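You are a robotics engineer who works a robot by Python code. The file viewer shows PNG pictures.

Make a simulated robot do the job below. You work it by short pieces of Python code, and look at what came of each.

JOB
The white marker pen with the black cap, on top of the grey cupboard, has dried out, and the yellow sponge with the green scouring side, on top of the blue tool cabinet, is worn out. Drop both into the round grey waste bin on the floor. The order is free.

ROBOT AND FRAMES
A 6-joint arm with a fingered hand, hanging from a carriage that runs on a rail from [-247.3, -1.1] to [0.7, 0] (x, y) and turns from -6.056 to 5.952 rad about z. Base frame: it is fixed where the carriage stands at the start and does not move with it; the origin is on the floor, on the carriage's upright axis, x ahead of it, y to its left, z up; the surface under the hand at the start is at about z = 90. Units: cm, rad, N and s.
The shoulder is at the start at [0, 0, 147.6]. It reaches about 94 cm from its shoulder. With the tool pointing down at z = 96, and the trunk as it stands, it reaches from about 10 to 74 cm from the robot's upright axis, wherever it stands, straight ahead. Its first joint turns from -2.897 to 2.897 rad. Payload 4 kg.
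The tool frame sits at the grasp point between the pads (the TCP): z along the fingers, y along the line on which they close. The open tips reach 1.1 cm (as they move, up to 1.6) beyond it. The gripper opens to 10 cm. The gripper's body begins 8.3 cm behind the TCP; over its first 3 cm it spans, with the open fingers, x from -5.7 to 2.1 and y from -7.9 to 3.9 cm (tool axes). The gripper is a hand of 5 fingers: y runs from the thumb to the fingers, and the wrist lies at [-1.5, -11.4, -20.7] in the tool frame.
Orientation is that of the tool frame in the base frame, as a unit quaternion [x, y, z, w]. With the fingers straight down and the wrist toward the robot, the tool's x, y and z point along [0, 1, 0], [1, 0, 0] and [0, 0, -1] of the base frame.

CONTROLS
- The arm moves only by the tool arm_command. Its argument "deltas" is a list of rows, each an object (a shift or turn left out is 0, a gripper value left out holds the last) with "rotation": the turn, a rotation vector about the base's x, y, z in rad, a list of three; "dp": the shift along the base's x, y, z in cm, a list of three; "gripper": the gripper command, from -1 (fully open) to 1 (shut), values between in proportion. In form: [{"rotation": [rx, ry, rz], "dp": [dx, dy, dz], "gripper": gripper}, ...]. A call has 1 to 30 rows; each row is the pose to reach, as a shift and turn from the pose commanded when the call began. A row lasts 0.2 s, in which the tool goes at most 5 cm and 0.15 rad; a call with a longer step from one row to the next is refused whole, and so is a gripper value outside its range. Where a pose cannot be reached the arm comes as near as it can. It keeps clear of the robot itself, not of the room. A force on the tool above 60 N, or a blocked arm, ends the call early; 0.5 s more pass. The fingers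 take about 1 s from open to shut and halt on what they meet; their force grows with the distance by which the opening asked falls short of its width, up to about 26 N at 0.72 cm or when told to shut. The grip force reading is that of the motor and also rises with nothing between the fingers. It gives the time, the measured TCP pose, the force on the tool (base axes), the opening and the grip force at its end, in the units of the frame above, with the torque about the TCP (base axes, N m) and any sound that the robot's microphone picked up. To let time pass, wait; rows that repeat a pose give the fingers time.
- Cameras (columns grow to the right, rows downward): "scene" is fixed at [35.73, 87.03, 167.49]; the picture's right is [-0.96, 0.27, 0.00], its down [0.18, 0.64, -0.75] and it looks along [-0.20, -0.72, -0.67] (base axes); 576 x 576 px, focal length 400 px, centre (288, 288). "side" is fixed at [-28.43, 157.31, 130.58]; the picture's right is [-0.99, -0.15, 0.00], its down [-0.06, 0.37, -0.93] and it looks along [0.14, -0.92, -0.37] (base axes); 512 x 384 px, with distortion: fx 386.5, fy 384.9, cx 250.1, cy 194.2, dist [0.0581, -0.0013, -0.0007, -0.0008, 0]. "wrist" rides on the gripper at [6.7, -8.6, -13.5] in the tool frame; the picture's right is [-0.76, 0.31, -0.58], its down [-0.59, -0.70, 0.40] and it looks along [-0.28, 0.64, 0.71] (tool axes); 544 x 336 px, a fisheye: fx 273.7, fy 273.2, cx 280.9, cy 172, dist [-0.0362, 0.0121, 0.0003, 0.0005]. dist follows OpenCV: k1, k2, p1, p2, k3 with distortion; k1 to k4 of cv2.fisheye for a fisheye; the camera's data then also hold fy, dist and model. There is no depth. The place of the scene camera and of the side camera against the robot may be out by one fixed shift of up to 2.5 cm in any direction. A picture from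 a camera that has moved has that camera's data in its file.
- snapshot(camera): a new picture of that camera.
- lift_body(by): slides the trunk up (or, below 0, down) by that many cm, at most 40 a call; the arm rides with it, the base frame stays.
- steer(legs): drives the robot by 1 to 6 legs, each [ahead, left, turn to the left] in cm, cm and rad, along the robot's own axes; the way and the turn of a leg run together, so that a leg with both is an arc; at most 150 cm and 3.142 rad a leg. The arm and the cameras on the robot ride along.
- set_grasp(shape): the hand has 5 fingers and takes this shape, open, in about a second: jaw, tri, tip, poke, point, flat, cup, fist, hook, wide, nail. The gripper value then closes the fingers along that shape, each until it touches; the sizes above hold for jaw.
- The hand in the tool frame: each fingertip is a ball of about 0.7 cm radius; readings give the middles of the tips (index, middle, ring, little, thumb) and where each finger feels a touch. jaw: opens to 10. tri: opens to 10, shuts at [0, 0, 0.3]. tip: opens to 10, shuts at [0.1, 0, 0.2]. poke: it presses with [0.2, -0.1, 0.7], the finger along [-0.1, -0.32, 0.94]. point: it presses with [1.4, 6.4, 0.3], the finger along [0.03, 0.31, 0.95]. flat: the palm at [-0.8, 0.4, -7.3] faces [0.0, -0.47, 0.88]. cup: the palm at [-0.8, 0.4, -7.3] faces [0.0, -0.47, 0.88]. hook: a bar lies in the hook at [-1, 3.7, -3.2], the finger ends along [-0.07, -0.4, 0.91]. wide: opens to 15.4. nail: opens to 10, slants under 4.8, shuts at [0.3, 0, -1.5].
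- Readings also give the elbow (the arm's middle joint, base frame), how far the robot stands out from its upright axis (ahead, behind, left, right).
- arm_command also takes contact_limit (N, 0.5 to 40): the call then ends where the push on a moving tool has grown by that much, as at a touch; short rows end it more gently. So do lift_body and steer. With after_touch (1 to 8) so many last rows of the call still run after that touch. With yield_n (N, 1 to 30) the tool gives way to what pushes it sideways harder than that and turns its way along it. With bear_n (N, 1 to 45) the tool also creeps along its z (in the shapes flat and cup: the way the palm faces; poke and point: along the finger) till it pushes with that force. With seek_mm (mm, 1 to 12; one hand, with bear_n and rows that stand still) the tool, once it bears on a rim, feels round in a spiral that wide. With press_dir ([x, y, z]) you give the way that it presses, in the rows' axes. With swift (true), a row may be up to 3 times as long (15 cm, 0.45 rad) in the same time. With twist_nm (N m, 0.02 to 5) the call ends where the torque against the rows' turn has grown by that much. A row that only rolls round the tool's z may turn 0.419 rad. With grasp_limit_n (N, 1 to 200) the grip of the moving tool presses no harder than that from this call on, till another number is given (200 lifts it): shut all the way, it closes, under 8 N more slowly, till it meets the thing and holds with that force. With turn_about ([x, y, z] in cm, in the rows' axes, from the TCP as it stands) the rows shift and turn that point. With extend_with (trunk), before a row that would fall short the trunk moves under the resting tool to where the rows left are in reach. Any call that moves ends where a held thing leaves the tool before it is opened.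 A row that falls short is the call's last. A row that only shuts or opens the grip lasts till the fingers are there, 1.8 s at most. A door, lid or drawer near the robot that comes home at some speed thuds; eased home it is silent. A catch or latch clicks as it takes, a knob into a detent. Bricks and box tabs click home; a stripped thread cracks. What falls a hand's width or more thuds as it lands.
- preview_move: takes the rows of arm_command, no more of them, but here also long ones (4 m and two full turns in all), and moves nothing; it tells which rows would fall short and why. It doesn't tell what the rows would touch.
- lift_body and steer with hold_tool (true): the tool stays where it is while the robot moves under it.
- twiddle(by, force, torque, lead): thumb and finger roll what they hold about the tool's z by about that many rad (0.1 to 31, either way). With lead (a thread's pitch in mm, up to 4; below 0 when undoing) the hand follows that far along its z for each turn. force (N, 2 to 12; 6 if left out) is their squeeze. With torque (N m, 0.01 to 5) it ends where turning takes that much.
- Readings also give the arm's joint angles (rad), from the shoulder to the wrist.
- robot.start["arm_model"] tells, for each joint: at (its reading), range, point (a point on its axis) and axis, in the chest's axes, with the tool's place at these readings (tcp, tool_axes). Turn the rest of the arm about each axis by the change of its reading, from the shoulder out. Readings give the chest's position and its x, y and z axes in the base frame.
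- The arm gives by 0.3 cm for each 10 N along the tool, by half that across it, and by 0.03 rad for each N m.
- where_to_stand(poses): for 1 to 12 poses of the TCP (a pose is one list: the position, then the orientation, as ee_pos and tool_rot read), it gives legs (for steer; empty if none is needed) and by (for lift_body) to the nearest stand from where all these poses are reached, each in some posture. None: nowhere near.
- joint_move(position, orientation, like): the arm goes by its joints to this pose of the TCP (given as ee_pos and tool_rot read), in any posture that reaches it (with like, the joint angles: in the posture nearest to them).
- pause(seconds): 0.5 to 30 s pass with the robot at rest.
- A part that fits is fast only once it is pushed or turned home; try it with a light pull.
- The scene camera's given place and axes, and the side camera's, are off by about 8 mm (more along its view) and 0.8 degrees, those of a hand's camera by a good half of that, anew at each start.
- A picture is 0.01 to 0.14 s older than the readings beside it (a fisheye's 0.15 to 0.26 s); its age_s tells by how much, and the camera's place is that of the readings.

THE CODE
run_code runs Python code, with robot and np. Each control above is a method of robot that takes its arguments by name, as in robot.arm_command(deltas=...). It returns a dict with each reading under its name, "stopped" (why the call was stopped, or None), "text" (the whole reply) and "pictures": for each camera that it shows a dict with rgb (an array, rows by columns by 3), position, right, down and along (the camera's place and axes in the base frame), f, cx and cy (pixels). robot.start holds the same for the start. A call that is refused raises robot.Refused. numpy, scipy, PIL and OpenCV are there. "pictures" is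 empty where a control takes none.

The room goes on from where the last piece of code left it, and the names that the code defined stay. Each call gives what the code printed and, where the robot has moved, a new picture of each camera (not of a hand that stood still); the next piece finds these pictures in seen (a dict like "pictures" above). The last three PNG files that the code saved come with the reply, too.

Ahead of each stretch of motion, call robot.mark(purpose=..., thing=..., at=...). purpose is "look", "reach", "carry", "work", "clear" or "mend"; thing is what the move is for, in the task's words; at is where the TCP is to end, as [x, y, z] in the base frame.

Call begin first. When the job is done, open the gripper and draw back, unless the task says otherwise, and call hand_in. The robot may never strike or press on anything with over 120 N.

Request:
begin()

```text
The code runs in /workdir/runs/start0.
time_s: 0.0
ee_pos: [52.86, 13.45, 124.51]
tool_rot: [0.707, 0.707, 0.0, 0.0]
ft_force: [-0.4, 0.2, 0.4]
moment: [0.03, 0.01, -0.01]
opening: 9.99
finger_force: 0.1
shape: jaw
fingertips: [[0.55, 5.5, -0.02], [-1.11, 5.58, 0.41], [-2.77, 5.68, 0.06], [-4.27, 5.28, -2.07], [0.03, -5.79, 0.33]]
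joint angles: [-0.223, 0.592, 0.0, 2.033, -0.319, -2.011, 0.469]
elbow: [23.19, 5.19, 119.03]
trunk travel left (down, up): [-42.9, 17.1]
robot x, y, heading: [-0.32, 0.23, 0.005]
stands out: [60.0, 9.4, 21.9, 10.4]
chest position: [-0.03, -0.01, 147.6]
chest axes: [[1.0, 0.0, 0.0], [0.0, 1.0, 0.0], [0.0, 0.0, 1.0]]
at 0 s; pictures: scene, wrist, side
```

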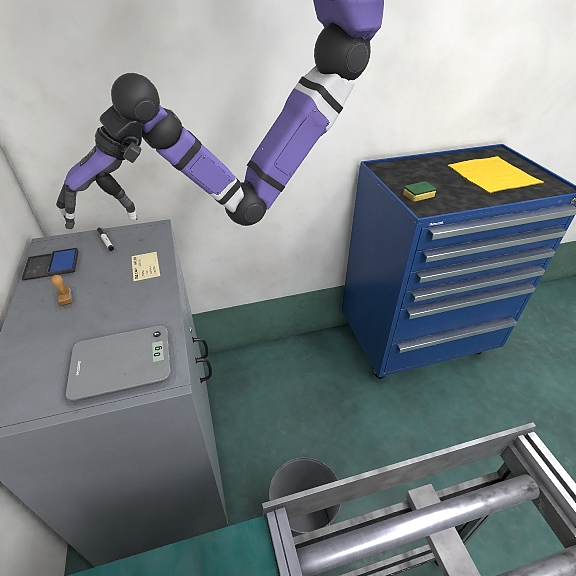

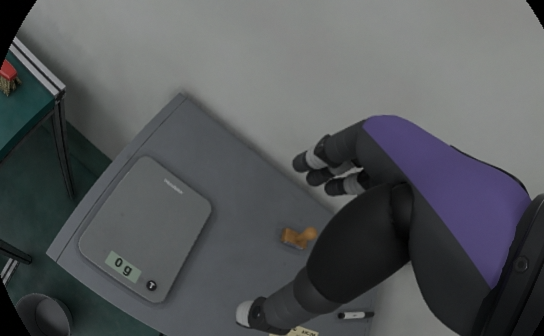

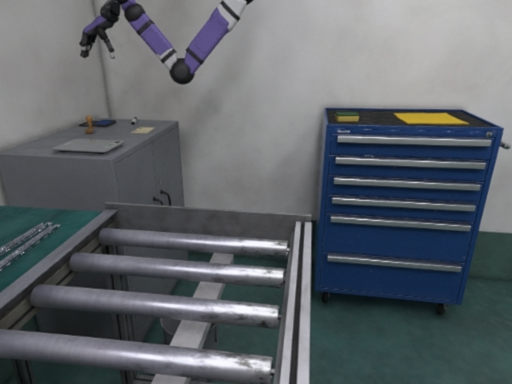

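```python
import cv2, json
from PIL import Image
S=robot.start
print(S.keys())
for k,v in S.items():
    if k not in('pictures','text'): print(k,v)
for c,p in S['pictures'].items():
    print(c,{k:v for k,v in p.items() if k!='rgb'})
def crop(p,box,s,name):
    im=Image.fromarray(p['rgb']).crop(box); im=im.resize((im.width*s,im.height*s),Image.BICUBIC); im.save(name)
P0=S['pictures']
crop(P0['scene'],(10,200,190,320),6,'a.png')
crop(P0['scene'],(350,130,576,270),5,'b.png')
crop(P0['wrist'],(0,0,544,336),2,'c.png')
```

```text
dict_keys(['stopped', 'text', 'time_s', 'ee_pos', 'tool_rot', 'ft_force', 'moment', 'opening', 'finger_force', 'shape', 'fingertips', 'joint angles', 'elbow', 'trunk travel left (down, up)', 'robot x, y, heading', 'stands out', 'chest position', 'chest axes', 'pictures', 'arm_model'])
stopped None
time_s 0.0
ee_pos [52.86, 13.45, 124.51]
tool_rot [0.707, 0.707, 0.0, 0.0]
ft_force [-0.4, 0.2, 0.4]
moment [0.03, 0.01, -0.01]
opening 9.99
finger_force 0.1
shape jaw
fingertips [[0.55, 5.5, -0.02], [-1.11, 5.58, 0.41], [-2.77, 5.68, 0.06], [-4.27, 5.28, -2.07], [0.03, -5.79, 0.33]]
joint angles [-0.223, 0.592, 0.0, 2.033, -0.319, -2.011, 0.469]
elbow [23.19, 5.19, 119.03]
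trunk travel left (down, up) [-42.9, 17.1]
robot x, y, heading [-0.32, 0.23, 0.005]
stands out [60.0, 9.4, 21.9, 10.4]
chest position [-0.03, -0.01, 147.6]
chest axes [[1.0, 0.0, 0.0], [0.0, 1.0, 0.0], [0.0, 0.0, 1.0]]
arm_model {'at': [-0.2241, 0.59097, 0.0, 2.03401, -0.31887, -2.0101, 0.47019], 'range': [[-2.86234, 2.86234], [-1.15192, 2.16421], [0.0, 0.0], [0.03491, 2.56563], [-1.46608, 1.46608], [-2.00713, 2.00713], [-3.00197, 3.00197]], 'point': [[0.0, 0.0, 10.28], [0.0, 0.0, 0.0], [6.05, 1.38, -9.24], [23.2, 5.29, -28.73], [38.4, 8.75, -8.87], [41.43, 11.96, -2.42], [45.65, 11.96, -8.0]], 'axis': [[0.0, 0.0, -1.0], [0.2222, -0.975, 0.0], [0.0, 0.0, 0.0], [0.2222, -0.975, 0.0], [0.8478, 0.1932, -0.4939], [0.362, -0.8915, 0.2726], [0.6024, 0.0006, -0.7982]], 'slides': [False, False, False, False, False, False, False], 'tcp': [52.87, 13.47, -23.1], 'tool_axes': [[-0.0004, 1.0, 0.0005], [1.0, 0.0004, 0.0008], [0.0008, 0.0005, -1.0]]}
scene {'position': array([ 35.73,  87.03, 167.49]), 'right': array([-0.9638,  0.2667,  0.    ]), 'down': array([ 0.1778,  0.6423, -0.7456]), 'along': array([-0.1989, -0.7185, -0.6664]), 'f': 400.5, 'cx': 288.0, 'cy': 288.0, 'age_s': 0.021}
wrist {'position': array([ 44.39,  20.18, 137.81]), 'right': array([ 0.3065, -0.757 ,  0.577 ]), 'down': array([-0.7029, -0.5888, -0.3991]), 'along': array([ 0.6419, -0.2832, -0.7126]), 'f': 273.7, 'cx': 280.9, 'cy': 172.0, 'fy': 273.2, 'dist': array([-0.0362,  0.0121,  0.0003,  0.0005]), 'model': 'fisheye', 'age_s': 0.213}
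side {'position': array([-28.43, 157.31, 130.58]), 'right': array([-0.9888, -0.1493,  0.    ]), 'down': array([-0.0557,  0.3689, -0.9278]), 'along': array([ 0.1385, -0.9174, -0.3731]), 'f': 386.5, 'cx': 250.1, 'cy': 194.2, 'fy': 384.9, 'dist': array([ 0.0581, -0.0013, -0.0007, -0.0008,  0.    ]), 'model': 'radial', 'age_s': 0.029}
at 0 s; pictures: a.png, b.png, c.png
```

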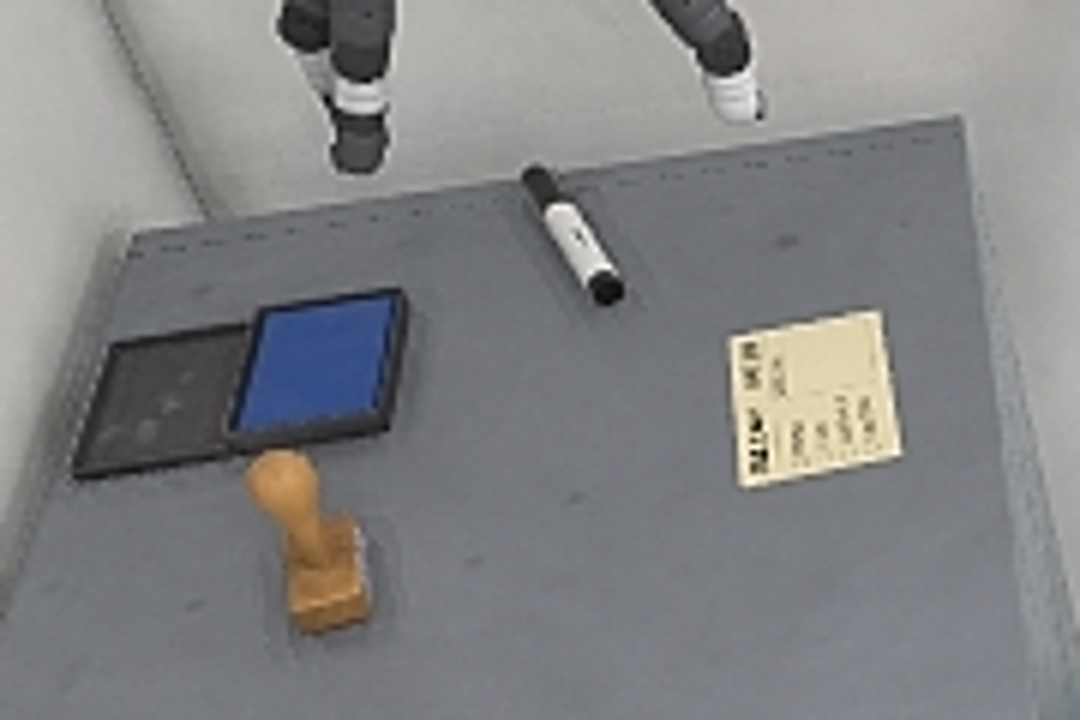

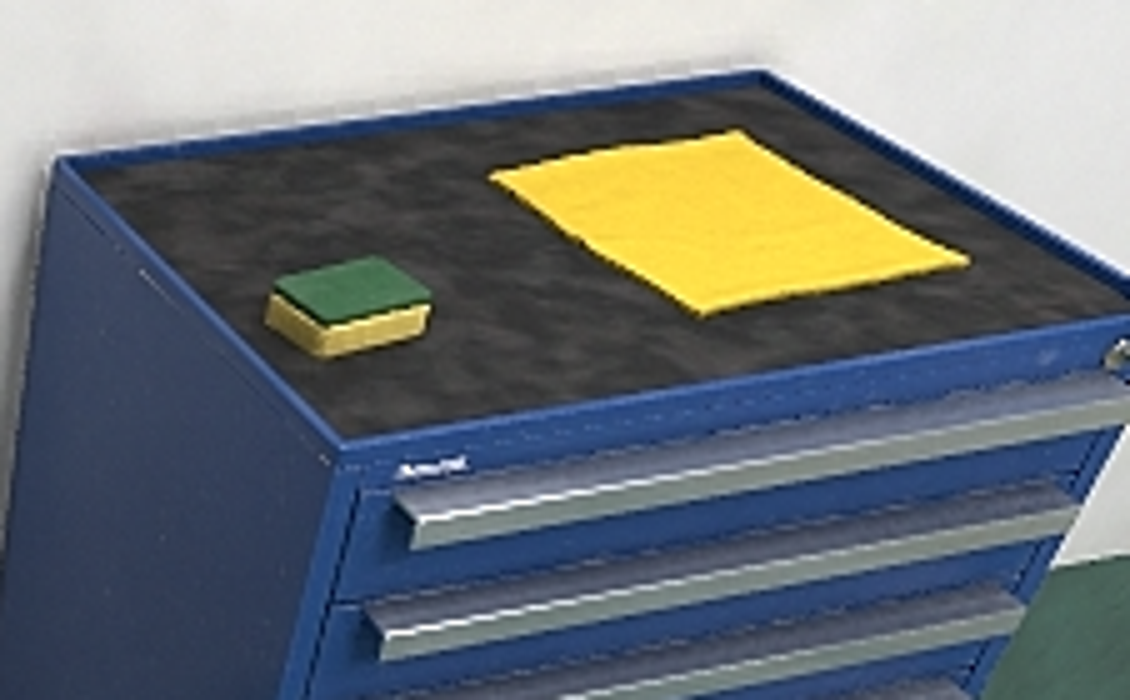

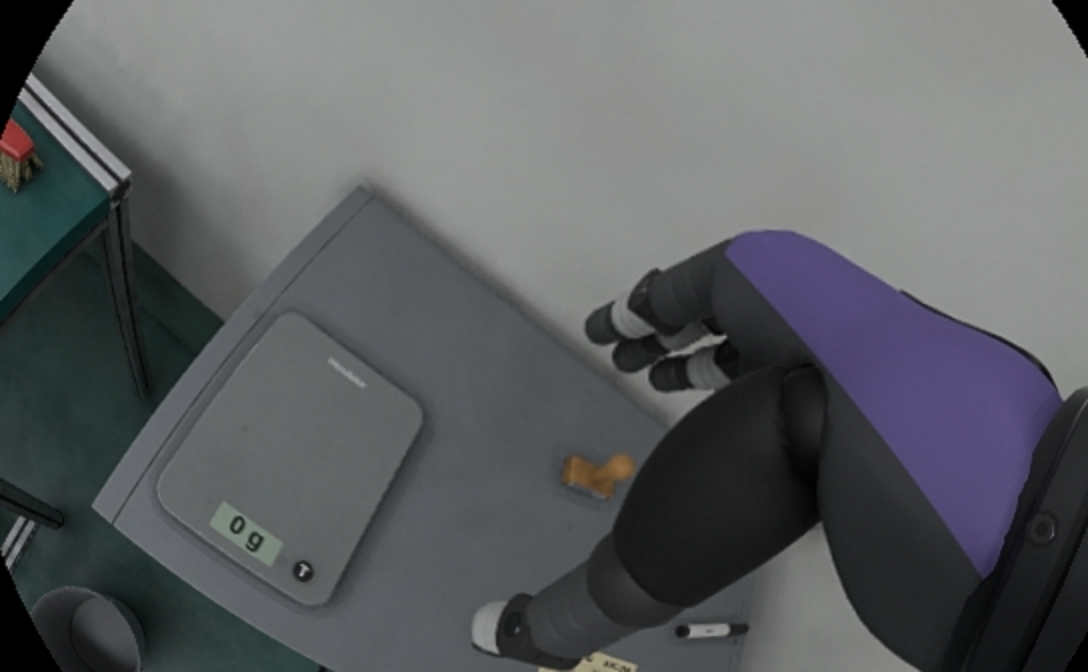

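```python
from scipy.spatial.transform import Rotation as R
def Kof(p): return np.array([[p['f'],0,p['cx']],[0,p.get('fy',p['f']),p['cy']],[0,0,1.]])
def Rof(p): return np.array([p['right'],p['down'],p['along']],float)
def ray(p,uv):
    uv=np.array(uv,float).reshape(1,1,2)
    m=p.get('model')
    if m=='fisheye':
        x=(uv[0,0,0]-p['cx'])/p['f']; y=(uv[0,0,1]-p['cy'])/p['fy']; td=np.hypot(x,y); t=td; k=p['dist']
        for _ in range(30): t=td/(1+k[0]*t**2+k[1]*t**4+k[2]*t**6+k[3]*t**8)
        d=np.array([np.sin(t)*x/td,np.sin(t)*y/td,np.cos(t)])
    elif m=='radial':
        n=cv2.undistortPoints(uv,Kof(p),np.array(p['dist']))[0,0]; d=np.array([n[0],n[1],1])
    else: d=np.array([(uv[0,0,0]-p['cx'])/p['f'],(uv[0,0,1]-p['cy'])/p['f'],1])
    d=Rof(p).T@d
    return np.array(p['position'],float),d/np.linalg.norm(d)
def proj(p,X):
    c=Rof(p)@(np.array(X,float)-p['position']); m=p.get('model')
    if m=='fisheye':
        r=np.hypot(c[0],c[1]); t=np.arctan2(r,c[2]); k=p['dist']; td=t*(1+k[0]*t**2+k[1]*t**4+k[2]*t**6+k[3]*t**8)
        return np.array([p['cx']+p['f']*td*c[0]/r,p['cy']+p['fy']*td*c[1]/r])
    if m=='radial':
        return cv2.projectPoints(c.reshape(1,3),np.zeros(3),np.zeros(3),Kof(p),np.array(p['dist']))[0].ravel()
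    return np.array([p['cx']+p['f']*c[0]/c[2],p['cy']+p['f']*c[1]/c[2]])
def onz(p,uv,z):
    o,d=ray(p,uv); return o+d*(z-o[2])/d[2]
def tri(*obs):
    A=np.zeros((3,3));b=np.zeros(3);rs=[]
    for p,uv in obs:
        o,d=ray(p,uv);M=np.eye(3)-np.outer(d,d);A+=M;b+=M@o;rs.append((o,M))
    X=np.linalg.solve(A,b)
    return X.round(2),[round(float(np.linalg.norm(M@(X-o))),2) for o,M in rs]
np.set_printoptions(precision=2,suppress=True)
crop(P0['side'],(0,0,200,190),6,'a.png')
crop(P0['side'],(310,90,512,170),6,'b.png')
crop(P0['scene'],(220,420,400,576),6,'c.png')
```

```text
at 0 s; pictures: a.png, b.png, c.png
```

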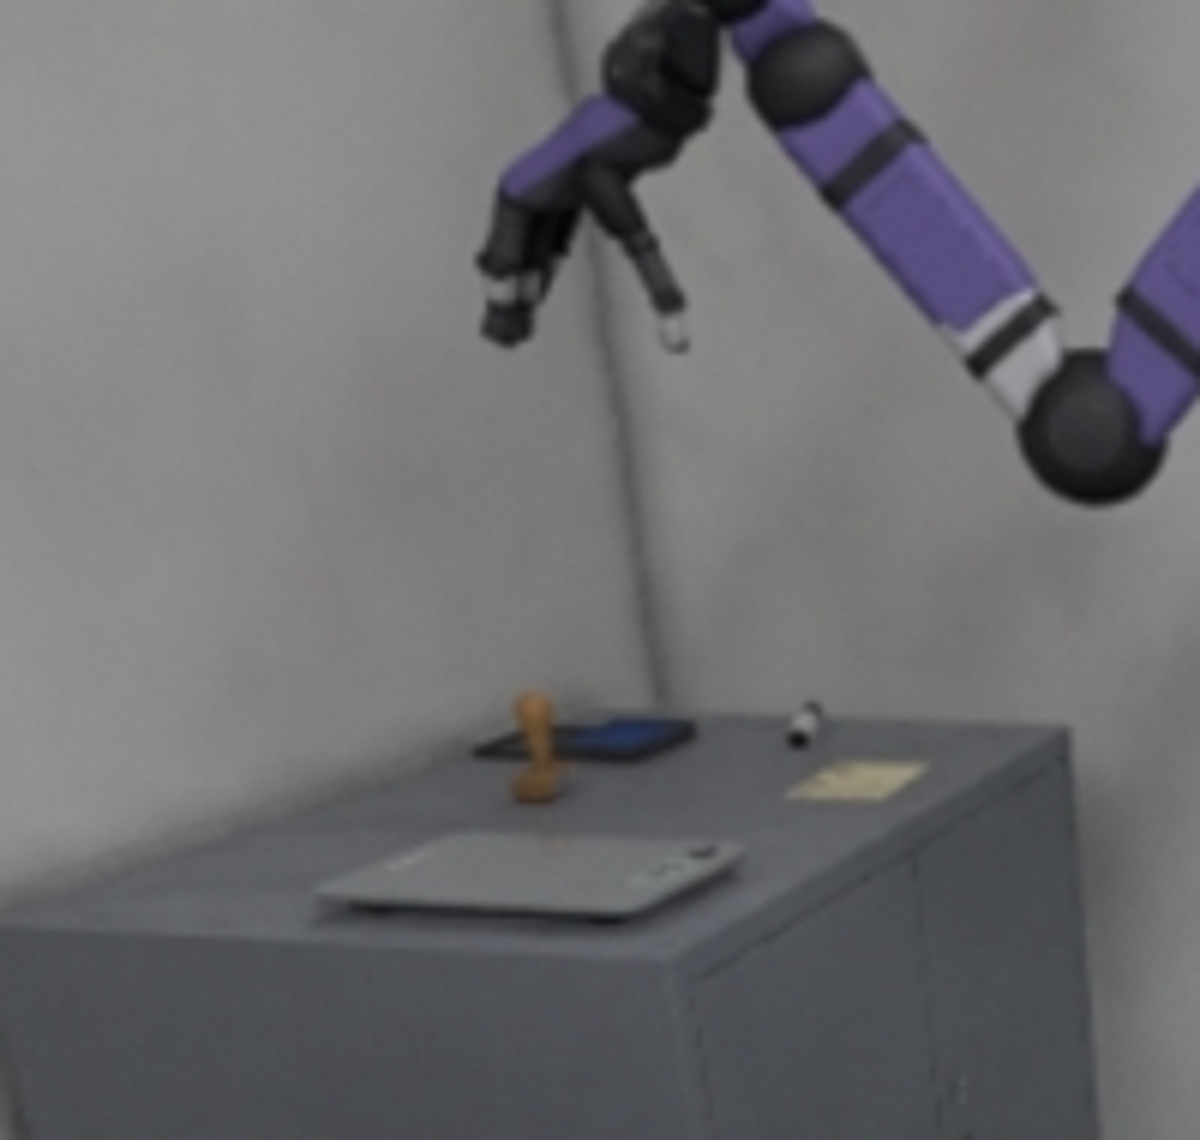

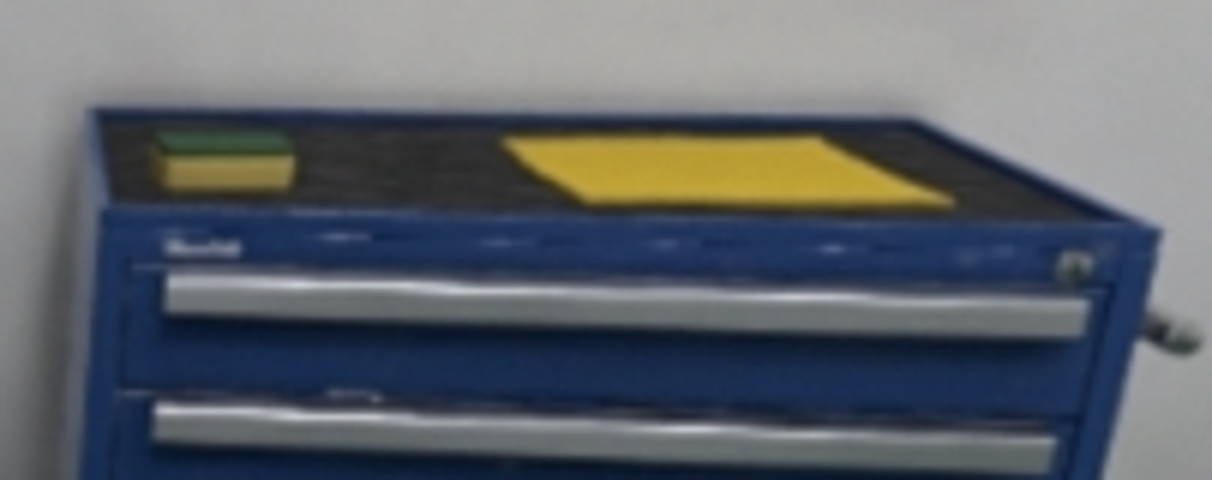

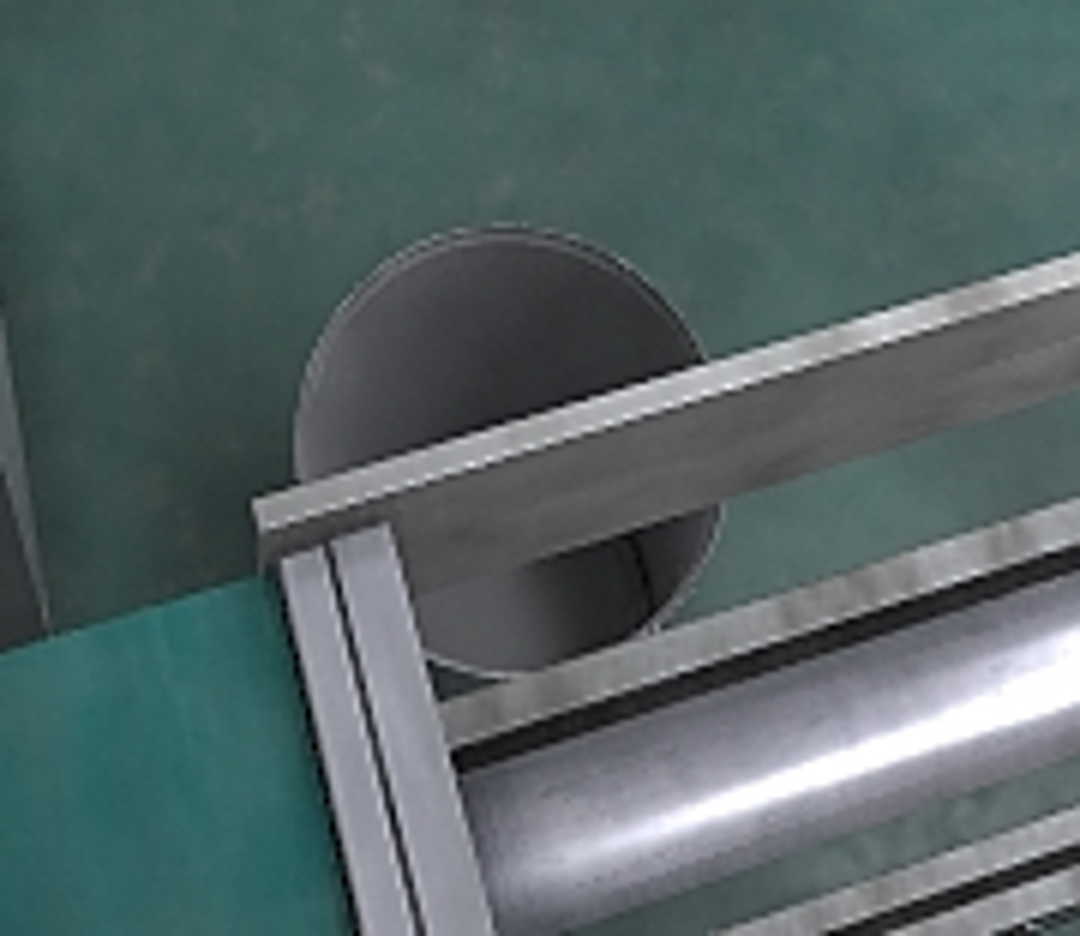

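```python
sc,sd,wr=P0['scene'],P0['side'],P0['wrist']
A=lambda x,y:(10+x/6,200+y/6)
B=lambda x,y:(350+x/5,130+y/5)
sA=lambda x,y:(x/6,y/6)
sB=lambda x,y:(310+x/6,90+y/6)
W=lambda x,y:(x/2,y/2)
Rt=R.from_quat(S['tool_rot']); tp=np.array(S['ee_pos'])
for n,f in zip(['idx','mid','ring','lit','th'],S['fingertips']):
    X=tp+Rt.apply(f); print(n,X,(proj(sc,X)-[10,200])*6,proj(sd,X)*6,proj(wr,X)*2)
print('thumb',tri((sc,A(738,100)),(sd,sA(675,335))))
print('pen near',tri((sc,A(606,288)),(sd,sA(797,738))),tri((sc,A(606,288)),(sd,sA(797,738)),(wr,W(677,632))))
print('pen far',tri((sc,A(534,174)),(sd,sA(812,710))),tri((sc,A(534,174)),(sd,sA(812,710)),(wr,W(748,629))))
print('cup far front',tri((sc,A(962,116)),(sd,sA(1071,727))))
print('cup near front',tri((sc,(191,392)),(sd,sA(680,962))),tri((sc,(191,392)),(sd,sA(680,962)),(wr,W(93,506))))
print('stamp top',tri((sc,A(283,480)),(sd,sA(534,708))),tri((sc,A(283,480)),(sd,sA(534,708)),(wr,W(621,467))))
print('T',tri((sc,(157,334)),(sd,sA(703,851))),tri((sc,(157,334)),(sd,sA(703,851)),(wr,W(303,571))))
for n,a,b in [('cab FL',B(340,443),sB(105,208)),('cab BL',B(58,158),sB(90,108)),('cab BR',B(765,70),sB(915,119)),
 ('sp FL',B(328,322),sB(166,154)),('sp FR',B(432,297),sB(294,153)),('sp BL',B(272,281),sB(155,133)),('sp BR',B(378,256),sB(280,132)),('sp FL bot',B(326,358),sB(166,190)),
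 ('cloth FL',B(703,314),sB(585,203)),('cloth FR',B(970,262),sB(955,204)),('cloth BL',B(489,177),sB(502,141)),('cloth BR',B(738,131),sB(822,138))]:
    print(n,tri((sc,a),(sd,b)))
print('conv',tri((sc,(262.5,503)),(sd,(106,203))),tri((sc,(534,423)),(sd,(312,216))))
for z in (0,20,25,30,35):
    print(z,[onz(sc,(220+x/6,420+y/6),z) for x,y in [(505,225),(295,450),(722,510),(515,680)]], [onz(wr,W(x,y),z) for x,y in[(75,587),(30,615),(145,650)]])
```

```text
idx [ 58.36  14.   124.53] [372.76 187.54] [454.66 322.97] [596.92 320.21]
mid [ 58.44  12.34 124.1 ] [381.04 171.41] [469.83 329.53] [622.25 349.49]
ring [ 58.54  10.68 124.45] [379.95 135.83] [482.07 322.63] [658.78 368.82]
lit [ 58.14   9.18 126.58] [375.21  54.48] [495.07 285.74] [722.6  378.26]
th [ 47.07  13.48 124.18] [744.17 136.85] [634.64 332.94] [489.16 619.92]
thumb (array([ 47.09,   9.37, 123.63]), [0.55, 0.55])
pen near (array([ 62.95, -33.39,  88.97]), [0.86, 0.86]) (array([ 61.73, -29.37,  90.11]), [1.34, 1.4, 1.15])
pen far (array([ 67.73, -47.11,  88.63]), [0.92, 0.92]) (array([ 66.9 , -44.35,  89.28]), [1.04, 1.27, 0.86])
cup far front (array([ 43.19, -48.26,  87.72]), [0.73, 0.73])
cup near front (array([42.38, 29.7 , 88.54]), [1.0, 1.0]) (array([42.2 , 31.58, 89.76]), [0.84, 1.73, 1.13])
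stamp top (array([ 74.32, -12.27,  95.1 ]), [1.02, 1.02]) (array([72.99, -8.91, 96.33]), [1.14, 1.59, 0.88])
T (array([49.13, 11.74, 90.8 ]), [0.76, 0.76]) (array([48.71, 13.84, 91.84]), [0.8, 1.34, 0.86])
cab FL (array([-36.51, -11.87,  96.08]), [0.09, 0.09])
cab BL (array([-36.71, -59.02,  95.44]), [0.16, 0.16])
cab BR (array([-105.12,  -58.47,   95.69]), [0.1, 0.1])
sp FL (array([-41.35, -23.35,  98.1 ]), [0.08, 0.08])
sp FR (array([-50.8 , -25.13,  97.92]), [0.07, 0.07])
sp BL (array([-40.68, -30.03,  98.26]), [0.21, 0.21])
sp BR (array([-50.26, -31.64,  98.2 ]), [0.27, 0.27])
sp FL bot (array([-41.56, -22.89,  95.47]), [0.08, 0.08])
cloth FL (array([-71.18, -21.04,  95.59]), [0.11, 0.11])
cloth FR (array([-96.3 , -22.86,  95.54]), [0.02, 0.02])
cloth BL (array([-69.88, -46.7 ,  95.24]), [0.24, 0.24])
cloth BR (array([-94.82, -48.28,  95.61]), [0.24, 0.24])
conv (array([31.95, 55.86, 83.45]), [0.58, 0.58]) (array([-30.93,  56.19,  83.81]), [0.01, 0.01])
0 [array([ 8.  , 12.68,  0.  ]), array([25.91, 23.48,  0.  ]), array([-0.03, 34.51,  0.  ]), array([15.91, 40.33,  0.  ])] [array([20.96, 49.24,  0.  ]), array([ 7.29, 55.73,  0.  ]), array([18.89, 27.77,  0.  ])]
20 [array([11.31, 21.56, 20.  ]), array([27.08, 31.07, 20.  ]), array([ 4.24, 40.78, 20.  ]), array([18.28, 45.9 , 20.  ])] [array([24.36, 45.02, 20.  ]), array([12.68, 50.57, 20.  ]), array([22.59, 26.67, 20.  ])]
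25 [array([12.14, 23.78, 25.  ]), array([27.37, 32.97, 25.  ]), array([ 5.31, 42.35, 25.  ]), array([18.87, 47.3 , 25.  ])] [array([25.21, 43.97, 25.  ]), array([14.02, 49.28, 25.  ]), array([23.51, 26.39, 25.  ])]
30 [array([12.97, 26.  , 30.  ]), array([27.67, 34.86, 30.  ]), array([ 6.38, 43.92, 30.  ]), array([19.46, 48.69, 30.  ])] [array([26.06, 42.91, 30.  ]), array([15.37, 47.99, 30.  ]), array([24.44, 26.12, 30.  ])]
35 [array([13.8 , 28.22, 35.  ]), array([27.96, 36.76, 35.  ]), array([ 7.45, 45.49, 35.  ]), array([20.05, 50.09, 35.  ])] [array([26.91, 41.86, 35.  ]), array([16.71, 46.7 , 35.  ]), array([25.36, 25.84, 35.  ])]
at 0 s; pictures: none, as the robot has not moved
```

```python
from PIL import ImageDraw
def cropm(p,box,s,name,pts=(),gain=1.0):
    a=np.clip(p['rgb'].astype(float)*gain,0,255).astype(np.uint8)
    im=Image.fromarray(a).crop(box); im=im.resize((im.width*s,im.height*s),Image.BICUBIC); d=ImageDraw.Draw(im)
    for X in pts:
        u=(proj(p,X)-box[:2])*s; d.ellipse([u[0]-3,u[1]-3,u[0]+3,u[1]+3],fill=(255,0,0))
    if name: im.save(name)
    return im
am=S['arm_model']; ch=np.array(S['chest position'])
pts=[ch+np.array(q) for q in am['point']]+[tp+Rt.apply(f) for f in S['fingertips']]+[wr['position']]
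cropm(sc,(40,0,400,240),4,'a.png',pts,1.3)
cropm(sd,(60,0,280,100),6,'b.png',pts,1.6)
cropm(wr,(0,150,400,336),4,'c.png',pts,1.7)
```

```text
code2:21: RuntimeWarning: invalid value encountered in scalar divide
  return np.array([p['cx']+p['f']*td*c[0]/r,p['cy']+p['fy']*td*c[1]/r])
at 0 s; pictures: a.png, b.png, c.png
```

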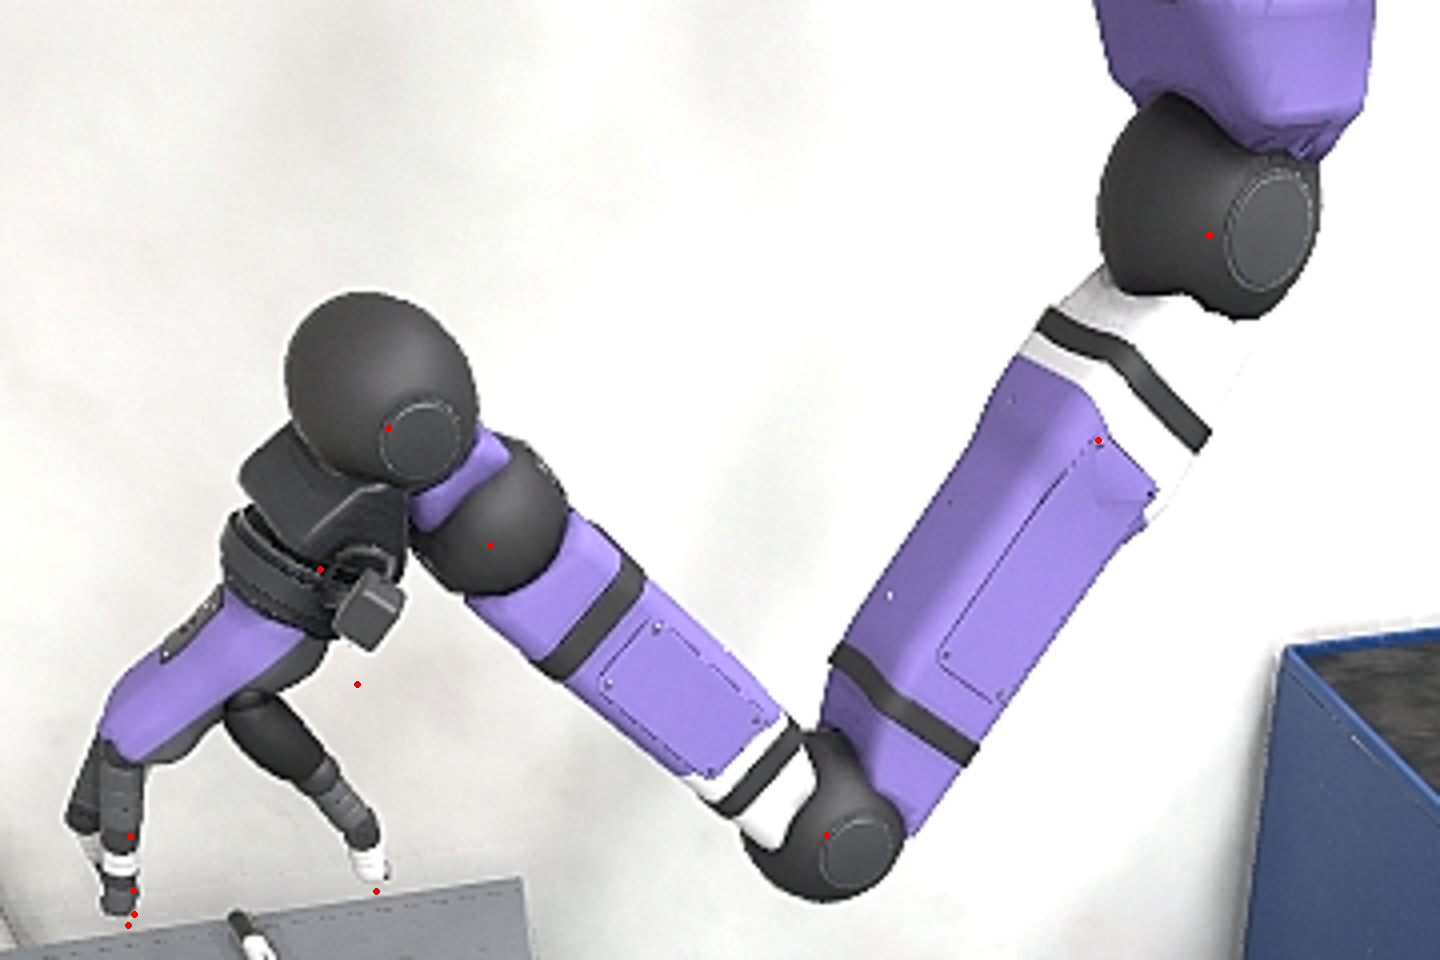

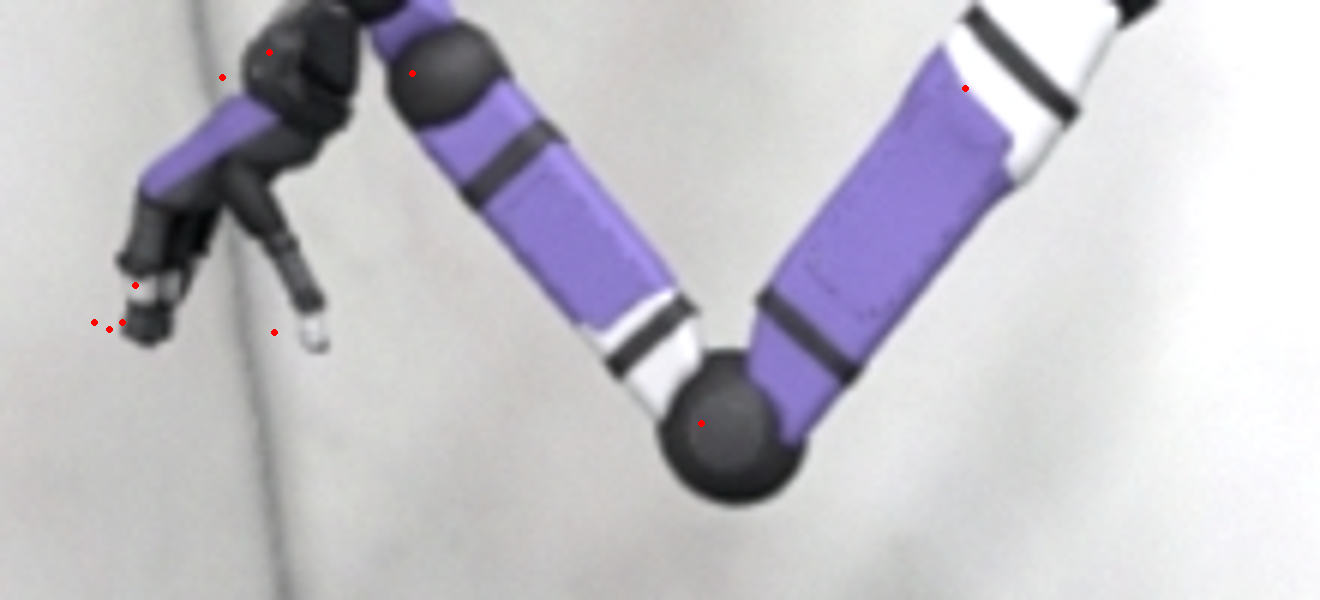

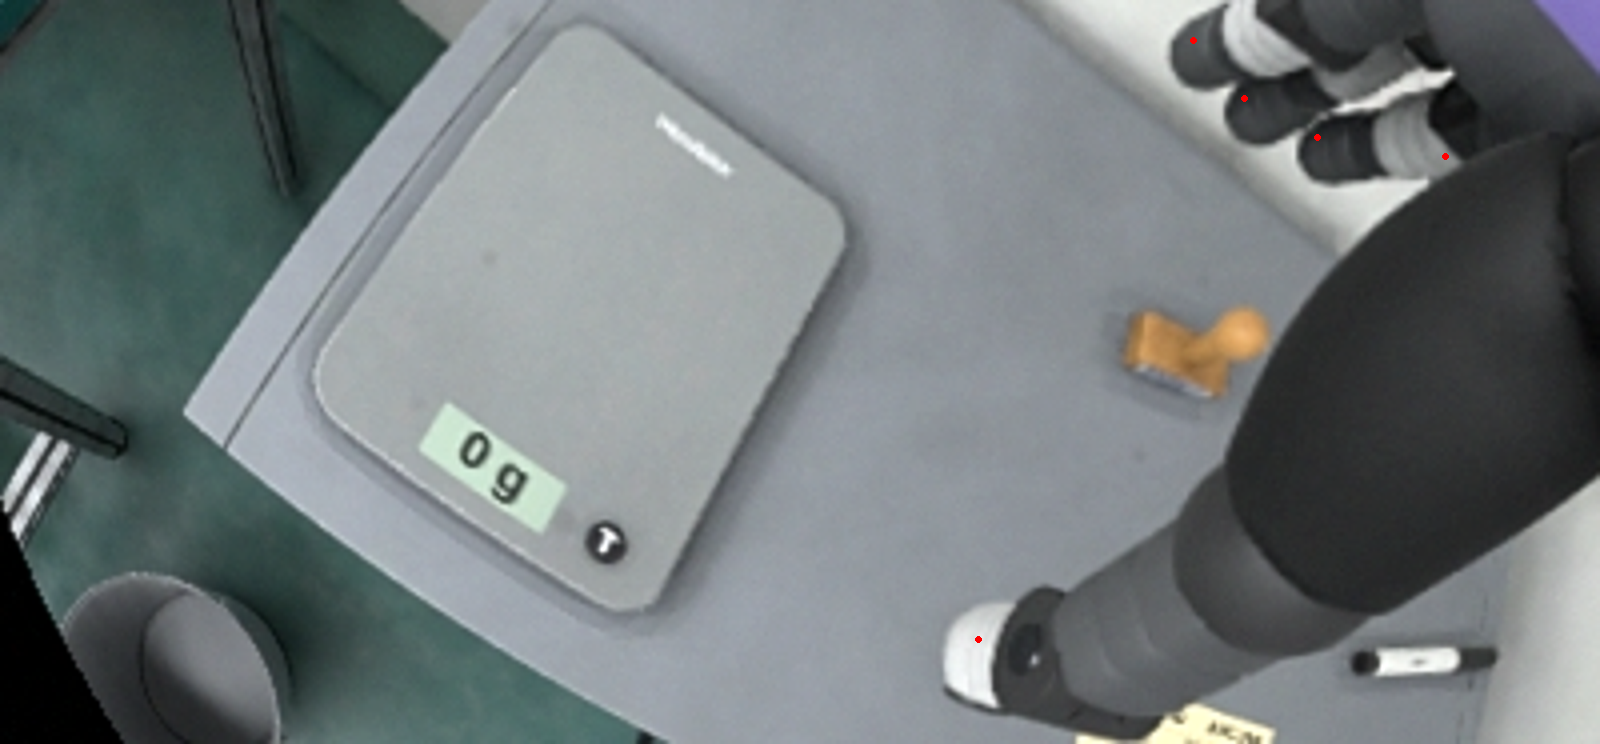

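```python
from scipy.optimize import least_squares
def adj(p,v):
    q=dict(p); r=R.from_rotvec(v[3:6]); q['position']=np.array(p['position'])+v[:3]
    for k in('right','down','along'): q[k]=r.apply(p[k])
    return q
def adjw(p,v):  # offsets in the camera's own axes
    M=Rof(p).T
    return adj(p,np.r_[M@v[:3],M@v[3:6]])
a4=lambda x,y:(40+x/4,y/4); b6=lambda x,y:(60+x/6,y/6); c4=lambda x,y:(x/4,150+y/4)
tips=[tp+Rt.apply(f) for f in S['fingertips']]
J=[ch+np.array(q) for q in am['point']]
known=[('scene',sc,J[1],a4(1209,205),1.2),('scene',sc,np.array(S['elbow']),a4(824,816),1),('scene',sc,J[4],a4(489,516),1),('scene',sc,J[5],a4(382,392),1.2),
('scene',sc,tips[0],a4(120,897),1),('scene',sc,tips[4],a4(370,866),1),
('side',sd,np.array(S['elbow']),b6(732,427),.7),('side',sd,J[4],b6(449,73),.7),('side',sd,tips[0],b6(140,325),1),('side',sd,tips[4],b6(315,335),.7),
('wrist',wr,tips[0],c4(1203,55),2),('wrist',wr,tips[1],c4(1257,112),2),('wrist',wr,tips[2],c4(1330,152),2),('wrist',wr,tips[4],c4(985,657),3)]
feats={
'pen near':[('scene',sc,A(606,288)),('side',sd,sA(797,738)),('wrist',wr,c4(1358,663))],
'pen far':[('scene',sc,A(534,174)),('side',sd,sA(812,710)),('wrist',wr,c4(1494,657))],
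'cup FF':[('scene',sc,A(962,116)),('side',sd,sA(1071,727))],
'cup NF':[('scene',sc,(191,392)),('side',sd,sA(680,962)),('wrist',wr,c4(184,411))],
'stamp':[('scene',sc,A(283,480)),('side',sd,sA(534,708)),('wrist',wr,c4(1243,334))],
'T':[('scene',sc,(157,334)),('side',sd,sA(703,851)),('wrist',wr,c4(606,542))],
'conv1':[('scene',sc,(262.5,503)),('side',sd,(106,203))],'conv2':[('scene',sc,(534,423)),('side',sd,(312,216))]}
for n,a,b in [('cab FL',B(340,443),sB(105,208)),('cab BL',B(58,158),sB(90,108)),('cab BR',B(765,70),sB(915,119)),
 ('sp FL',B(328,322),sB(166,154)),('sp FR',B(432,297),sB(294,153)),('sp BL',B(272,281),sB(155,133)),('sp BR',B(378,256),sB(280,132)),('sp FL bot',B(326,358),sB(166,190)),
 ('cloth FL',B(703,314),sB(585,203)),('cloth FR',B(970,262),sB(955,204)),('cloth BL',B(489,177),sB(502,141)),('cloth BR',B(738,131),sB(822,138))]:
    feats[n]=[('scene',sc,a),('side',sd,b)]
def cam(n,p,v):
    return adj(p,v[0:6]) if n=='scene' else adj(p,v[6:12]) if n=='side' else adjw(p,v[12:18])
def bundle():
    names=list(feats)
    x0=np.r_[np.zeros(18),np.concatenate([tri(*[(p,u) for _,p,u in feats[n]])[0] for n in names])]
    def res(x):
        r=[x[0:3]/1.6,x[3:6]/0.01,x[6:9]/1.6,x[9:12]/0.01,x[12:15]/0.35,x[15:18]/0.006]
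        for n,p,X,u,s in known: r.append((proj(cam(n,p,x),X)-u)/s)
        for i,nm in enumerate(names):
            for n,p,u in feats[nm]: r.append((proj(cam(n,p,x),x[18+3*i:21+3*i])-u)/0.7)
        return np.concatenate(r)
    o=least_squares(res,x0,loss='soft_l1'); C=np.linalg.inv(o.jac.T@o.jac); sg=np.sqrt(np.diag(C))
    print('cost',o.cost); print(np.array2string(o.x[:18].reshape(3,6),precision=4))
    for i,n in enumerate(names): print(n,o.x[18+3*i:21+3*i],sg[18+3*i:21+3*i])
    return o.x[:18],{n:o.x[18+3*i:21+3*i] for i,n in enumerate(names)}
V,F=bundle()
C=lambda n,p:cam(n,p,V)
# bin
def fitbin():
    so=[(220+x/6,420+y/6) for x,y in [(505,225),(400,258),(330,340),(295,450),(620,260),(700,350),(722,520),(680,600),(515,680),(430,658)]]
    wo=[c4(*q) for q in [(135,573),(90,590),(65,622),(190,586),(240,625),(275,685),(282,730)]]
    def res(x): return [np.linalg.norm(onz(C('scene',sc),u,x[2])[:2]-x[:2])-x[3] for u in so]+[np.linalg.norm(onz(C('wrist',wr),u,x[2])[:2]-x[:2])-x[3] for u in wo]
    o=least_squares(res,[17,37,30,12]); print(o.x,np.array(res(o.x))); return o.x
bn=fitbin()
for z in (25,28,32): print(z,[onz(C('scene',sc),(220+x/6,420+y/6),z) for x,y in [(505,225),(295,450),(722,510),(515,680)]])
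print('bottom',[onz(C('wrist',wr),c4(*q),0.5) for q in [(195,593),(150,615),(140,660),(160,715)]],[onz(C('scene',sc),(220+x/6,420+y/6),.5) for x,y in[(635,540),(650,600)]])
print('handles',[onz(C('scene',sc),u,60) for u in [(207,345),(211,370)]])
```

```text
cost 10.419536139262602
[[ 0.4474  0.2512 -1.2945  0.0002  0.0022 -0.004 ]
 [ 0.6669  0.7947  0.5347  0.0022  0.0002  0.0077]
 [-0.1447 -0.167   0.1445  0.0027 -0.002  -0.0073]]
pen near [ 62.15 -27.53  90.54] [0.4  0.84 0.62]
pen far [ 66.96 -41.39  90.02] [0.52 1.2  0.74]
cup FF [ 43.19 -42.33  89.2 ] [0.41 1.26 0.7 ]
cup NF [42.9  32.54 89.75] [0.21 0.27 0.34]
stamp [73.5  -7.75 96.26] [0.36 0.45 0.43]
T [49.31 14.67 91.68] [0.18 0.27 0.35]
conv1 [32.66 57.24 84.08] [0.28 0.35 0.51]
conv2 [-29.5   57.3   84.24] [0.51 0.5  0.58]
cab FL [-34.51  -8.55  96.84] [0.52 0.85 0.54]
cab BL [-34.4  -53.56  96.5 ] [0.64 1.45 0.71]
cab BR [-101.2   -53.43   96.65] [1.22 1.65 0.82]
sp FL [-39.18 -19.55  98.92] [0.61 1.03 0.6 ]
sp FR [-48.43 -21.36  98.69] [0.65 1.02 0.59]
sp BL [-38.45 -25.98  99.04] [0.59 1.05 0.59]
sp BR [-47.84 -27.63  98.94] [0.68 1.13 0.63]
sp FL bot [-39.4  -19.12  96.35] [0.61 1.04 0.62]
cloth FL [-68.45 -17.48  96.4 ] [0.82 1.1  0.66]
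cloth FR [-93.08 -19.32  96.31] [1.04 1.21 0.7 ]
cloth BL [-66.93 -42.16  96.11] [0.87 1.37 0.72]
cloth BR [-91.34 -43.79  96.45] [1.1  1.5  0.78]
[15.49 36.62 25.46 12.01] [ 0.12 -0.03 -0.3   0.21  0.   -0.12  0.01 -0.1   0.04 -0.01  0.03  0.1
  0.1  -0.18 -0.14  0.11  0.17]
25 [array([12.24, 24.71, 25.  ]), array([27.38, 33.77, 25.  ]), array([ 5.54, 43.14, 25.  ]), array([19., 48., 25.])]
28 [array([12.75, 26.04, 28.  ]), array([27.56, 34.91, 28.  ]), array([ 6.19, 44.08, 28.  ]), array([19.37, 48.83, 28.  ])]
32 [array([13.43, 27.81, 32.  ]), array([27.81, 36.42, 32.  ]), array([ 7.06, 45.33, 32.  ]), array([19.85, 49.95, 32.  ])]
bottom [array([22.71, 42.97,  0.5 ]), array([16.67, 46.41,  0.5 ]), array([11.14, 44.98,  0.5 ]), array([ 6.95, 39.97,  0.5 ])] [array([ 6.23, 35.66,  0.5 ]), array([ 6.5, 39.2,  0.5])]
handles [array([38.51, -6.3 , 60.  ]), array([38.57,  4.56, 60.  ])]
at 0 s; pictures: none, as the robot has not moved
```

```python
q0=np.array(am['at']); PT=np.array(am['point']); AX=np.array(am['axis']); RG=np.array(am['range'])
T0=np.array(am['tcp']); R0=np.array(am['tool_axes']).T
ID=[0,1,3,4,5,6]
def fk(q):
    Rm=np.eye(3); t=np.zeros(3); P=[]
    for i in range(7):
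        P.append(Rm@PT[i]+t)
        if i==2: continue
        r=R.from_rotvec(AX[i]/np.linalg.norm(AX[i])*(q[i]-q0[i])).as_matrix()
        t=Rm@(PT[i]-r@PT[i])+t; Rm=Rm@r
    return Rm@T0+t,Rm@R0,np.array(P)
def ik(pos,rot,chest,head=0,seed=None):
    H=R.from_euler('z',head); p=H.inv().apply(np.array(pos)-chest); Rr=(H.inv()*rot)
    seed=np.array(q0 if seed is None else seed)
    def full(x): q=np.zeros(7); q[ID]=x; return q
    def res(x):
        a,b,_=fk(full(x)); return np.r_[a-p,30*(R.from_matrix(b)*Rr.inv()).as_rotvec()]
    o=least_squares(res,np.clip(seed[ID],RG[ID,0]+1e-3,RG[ID,1]-1e-3),bounds=(RG[ID,0],RG[ID,1]))
    q=full(o.x); return q,np.linalg.norm(o.fun),H.apply(fk(q)[2])+chest
DOWN=R.from_quat([2**-.5,2**-.5,0,0])
def ori(yaw,pitch=0,roll=0):
    # yaw: heading of tool y; pitch>0: fingers lean toward +tool y; roll>0: fingers lean toward +tool x  (deg)
    return R.from_euler('z',yaw,degrees=True)*DOWN*R.from_euler('x',-pitch,degrees=True)*R.from_euler('y',roll,degrees=True)
print(ori(0,20,0).apply([0,0,1]),ori(0,0,20).apply([0,0,1]))
pen=np.array([64.5,-34.4,90.9])
for cz in (147.6,135,125,115):
  for yaw,pi,ro in [(19,0,0),(19,0,-15),(19,0,-30),(19,10,-20),(19,10,-30),(5,0,-20)]:
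    q,e,P=ik(pen,ori(yaw,pi,ro),np.array([0,0,cz]),seed=[.6,1.0,0,.8,0,-1,0])
    print(cz,yaw,pi,ro,q,round(e,2),'elb',P[3],'wr',P[5])
print(robot.where_to_stand(poses=[list(pen)+list(ori(19).as_quat())]))
```

```text
[ 0.34  0.   -0.94] [ 0.    0.34 -0.94]
147.6 19 0 0 [ 0.68  0.98  0.    0.17 -0.57 -0.58 -0.52] 6.04 elb [ 25.68 -20.58 130.03] wr [ 49.62 -34.36 113.81]
147.6 19 0 -15 [ 0.62  0.95  0.    0.2  -0.41 -0.48 -0.72] 2.51 elb [ 26.22 -18.84 128.91] wr [ 50.52 -32.48 112.16]
147.6 19 0 -30 [ 0.56  0.84  0.    0.34 -0.24 -0.38 -0.89] 0.0 elb [ 25.5  -15.93 125.51] wr [ 50.76 -29.55 109.57]
147.6 19 10 -20 [ 0.66  0.89  0.    0.2  -0.48 -0.27 -0.74] 1.41 elb [ 24.64 -19.16 127.18] wr [ 47.87 -32.69 109.21]
147.6 19 10 -30 [ 0.62  0.78  0.    0.38 -0.36 -0.23 -0.82] 0.0 elb [ 23.42 -16.62 123.79] wr [ 47.86 -30.55 107.3 ]
147.6 5 0 -20 [ 0.53  0.92  0.    0.21 -0.14 -0.41 -0.63] 0.48 elb [ 27.47 -16.15 128.2 ] wr [ 52.22 -29.46 111.03]
135 19 0 0 [ 0.7   1.17  0.    0.12 -0.73 -0.73 -0.37] 2.21 elb [ 27.22 -23.04 124.03] wr [ 52.41 -37.52 112.02]
135 19 0 -15 [ 0.66  0.9   0.    0.68 -0.66 -0.89 -0.41] 0.0 elb [ 24.84 -19.18 114.83] wr [ 52.43 -34.42 111.27]
135 19 0 -30 [ 0.58  0.68  0.    1.04 -0.38 -0.9  -0.69] 0.0 elb [ 22.   -14.3  108.48] wr [ 50.76 -29.55 109.57]
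135 19 10 -20 [ 0.69  0.75  0.    0.89 -0.7  -0.74 -0.4 ] 0.0 elb [ 21.56 -17.83 110.33] wr [ 48.74 -33.82 108.57]
135 19 10 -30 [ 0.63  0.62  0.    1.08 -0.5  -0.73 -0.57] 0.0 elb [ 19.83 -14.59 106.97] wr [ 47.85 -30.55 107.3 ]
135 5 0 -20 [ 0.55  0.74  0.    0.98 -0.25 -0.99 -0.49] 0.0 elb [ 23.65 -14.38 109.99] wr [ 52.63 -29.74 110.86]
125 19 0 0 [ 0.72  1.34  0.    0.06 -0.87 -0.82 -0.23] 0.65 elb [ 27.88 -24.33 120.24] wr [ 53.64 -38.93 111.63]
125 19 0 -15 [ 0.68  0.98  0.    0.84 -0.96 -1.06 -0.09] 0.0 elb [ 25.55 -20.78 107.47] wr [ 52.43 -34.42 111.27]
125 19 0 -30 [ 0.6   0.76  0.    1.22 -0.61 -1.13 -0.45] 0.0 elb [ 23.27 -16.06 100.66] wr [ 50.75 -29.56 109.57]
125 19 10 -20 [ 0.71  0.82  0.    1.08 -0.93 -0.92 -0.11] 0.0 elb [ 22.52 -19.46 102.51] wr [ 48.74 -33.82 108.57]
125 19 10 -30 [ 0.66  0.69  0.    1.28 -0.7  -0.95 -0.34] 0.0 elb [ 21.03 -16.22  98.81] wr [ 47.85 -30.56 107.3 ]
125 5 0 -20 [ 0.57  0.81  0.    1.16 -0.46 -1.22 -0.28] 0.0 elb [ 24.72 -15.92 102.04] wr [ 52.63 -29.74 110.85]
115 19 0 0 [ 0.73  1.5   0.    0.03 -1.01 -0.91 -0.06] 0.38 elb [ 27.82 -24.82 116.25] wr [ 53.86 -39.18 111.55]
115 19 0 -15 [ 0.7   1.16  0.    0.82 -1.24 -1.12  0.21] 0.0 elb [ 27.23 -22.9  103.77] wr [ 52.43 -34.42 111.27]
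115 19 0 -30 [ 0.64  0.95  0.    1.22 -1.03 -1.25 -0.03] 0.0 elb [ 25.88 -19.34  96.34] wr [ 50.75 -29.56 109.57]
115 19 10 -20 [ 0.73  0.99  0.    1.11 -1.21 -1.01  0.21] 0.0 elb [ 24.64 -22.06  97.75] wr [ 48.74 -33.83 108.57]
115 19 10 -30 [ 0.69  0.86  0.    1.33 -1.01 -1.08 -0.  ] 0.0 elb [ 23.6  -19.29  93.49] wr [ 47.85 -30.56 107.3 ]
115 5 0 -20 [ 0.62  1.    0.    1.14 -0.95 -1.34  0.18] 0.0 elb [ 27.07 -19.33  98.11] wr [ 52.63 -29.74 110.85]
{'stopped': None, 'text': 'legs: None\nby: None', 'legs': None, 'by': None, 'pictures': {}}
at 0 s; pictures: scene, wrist, side
```

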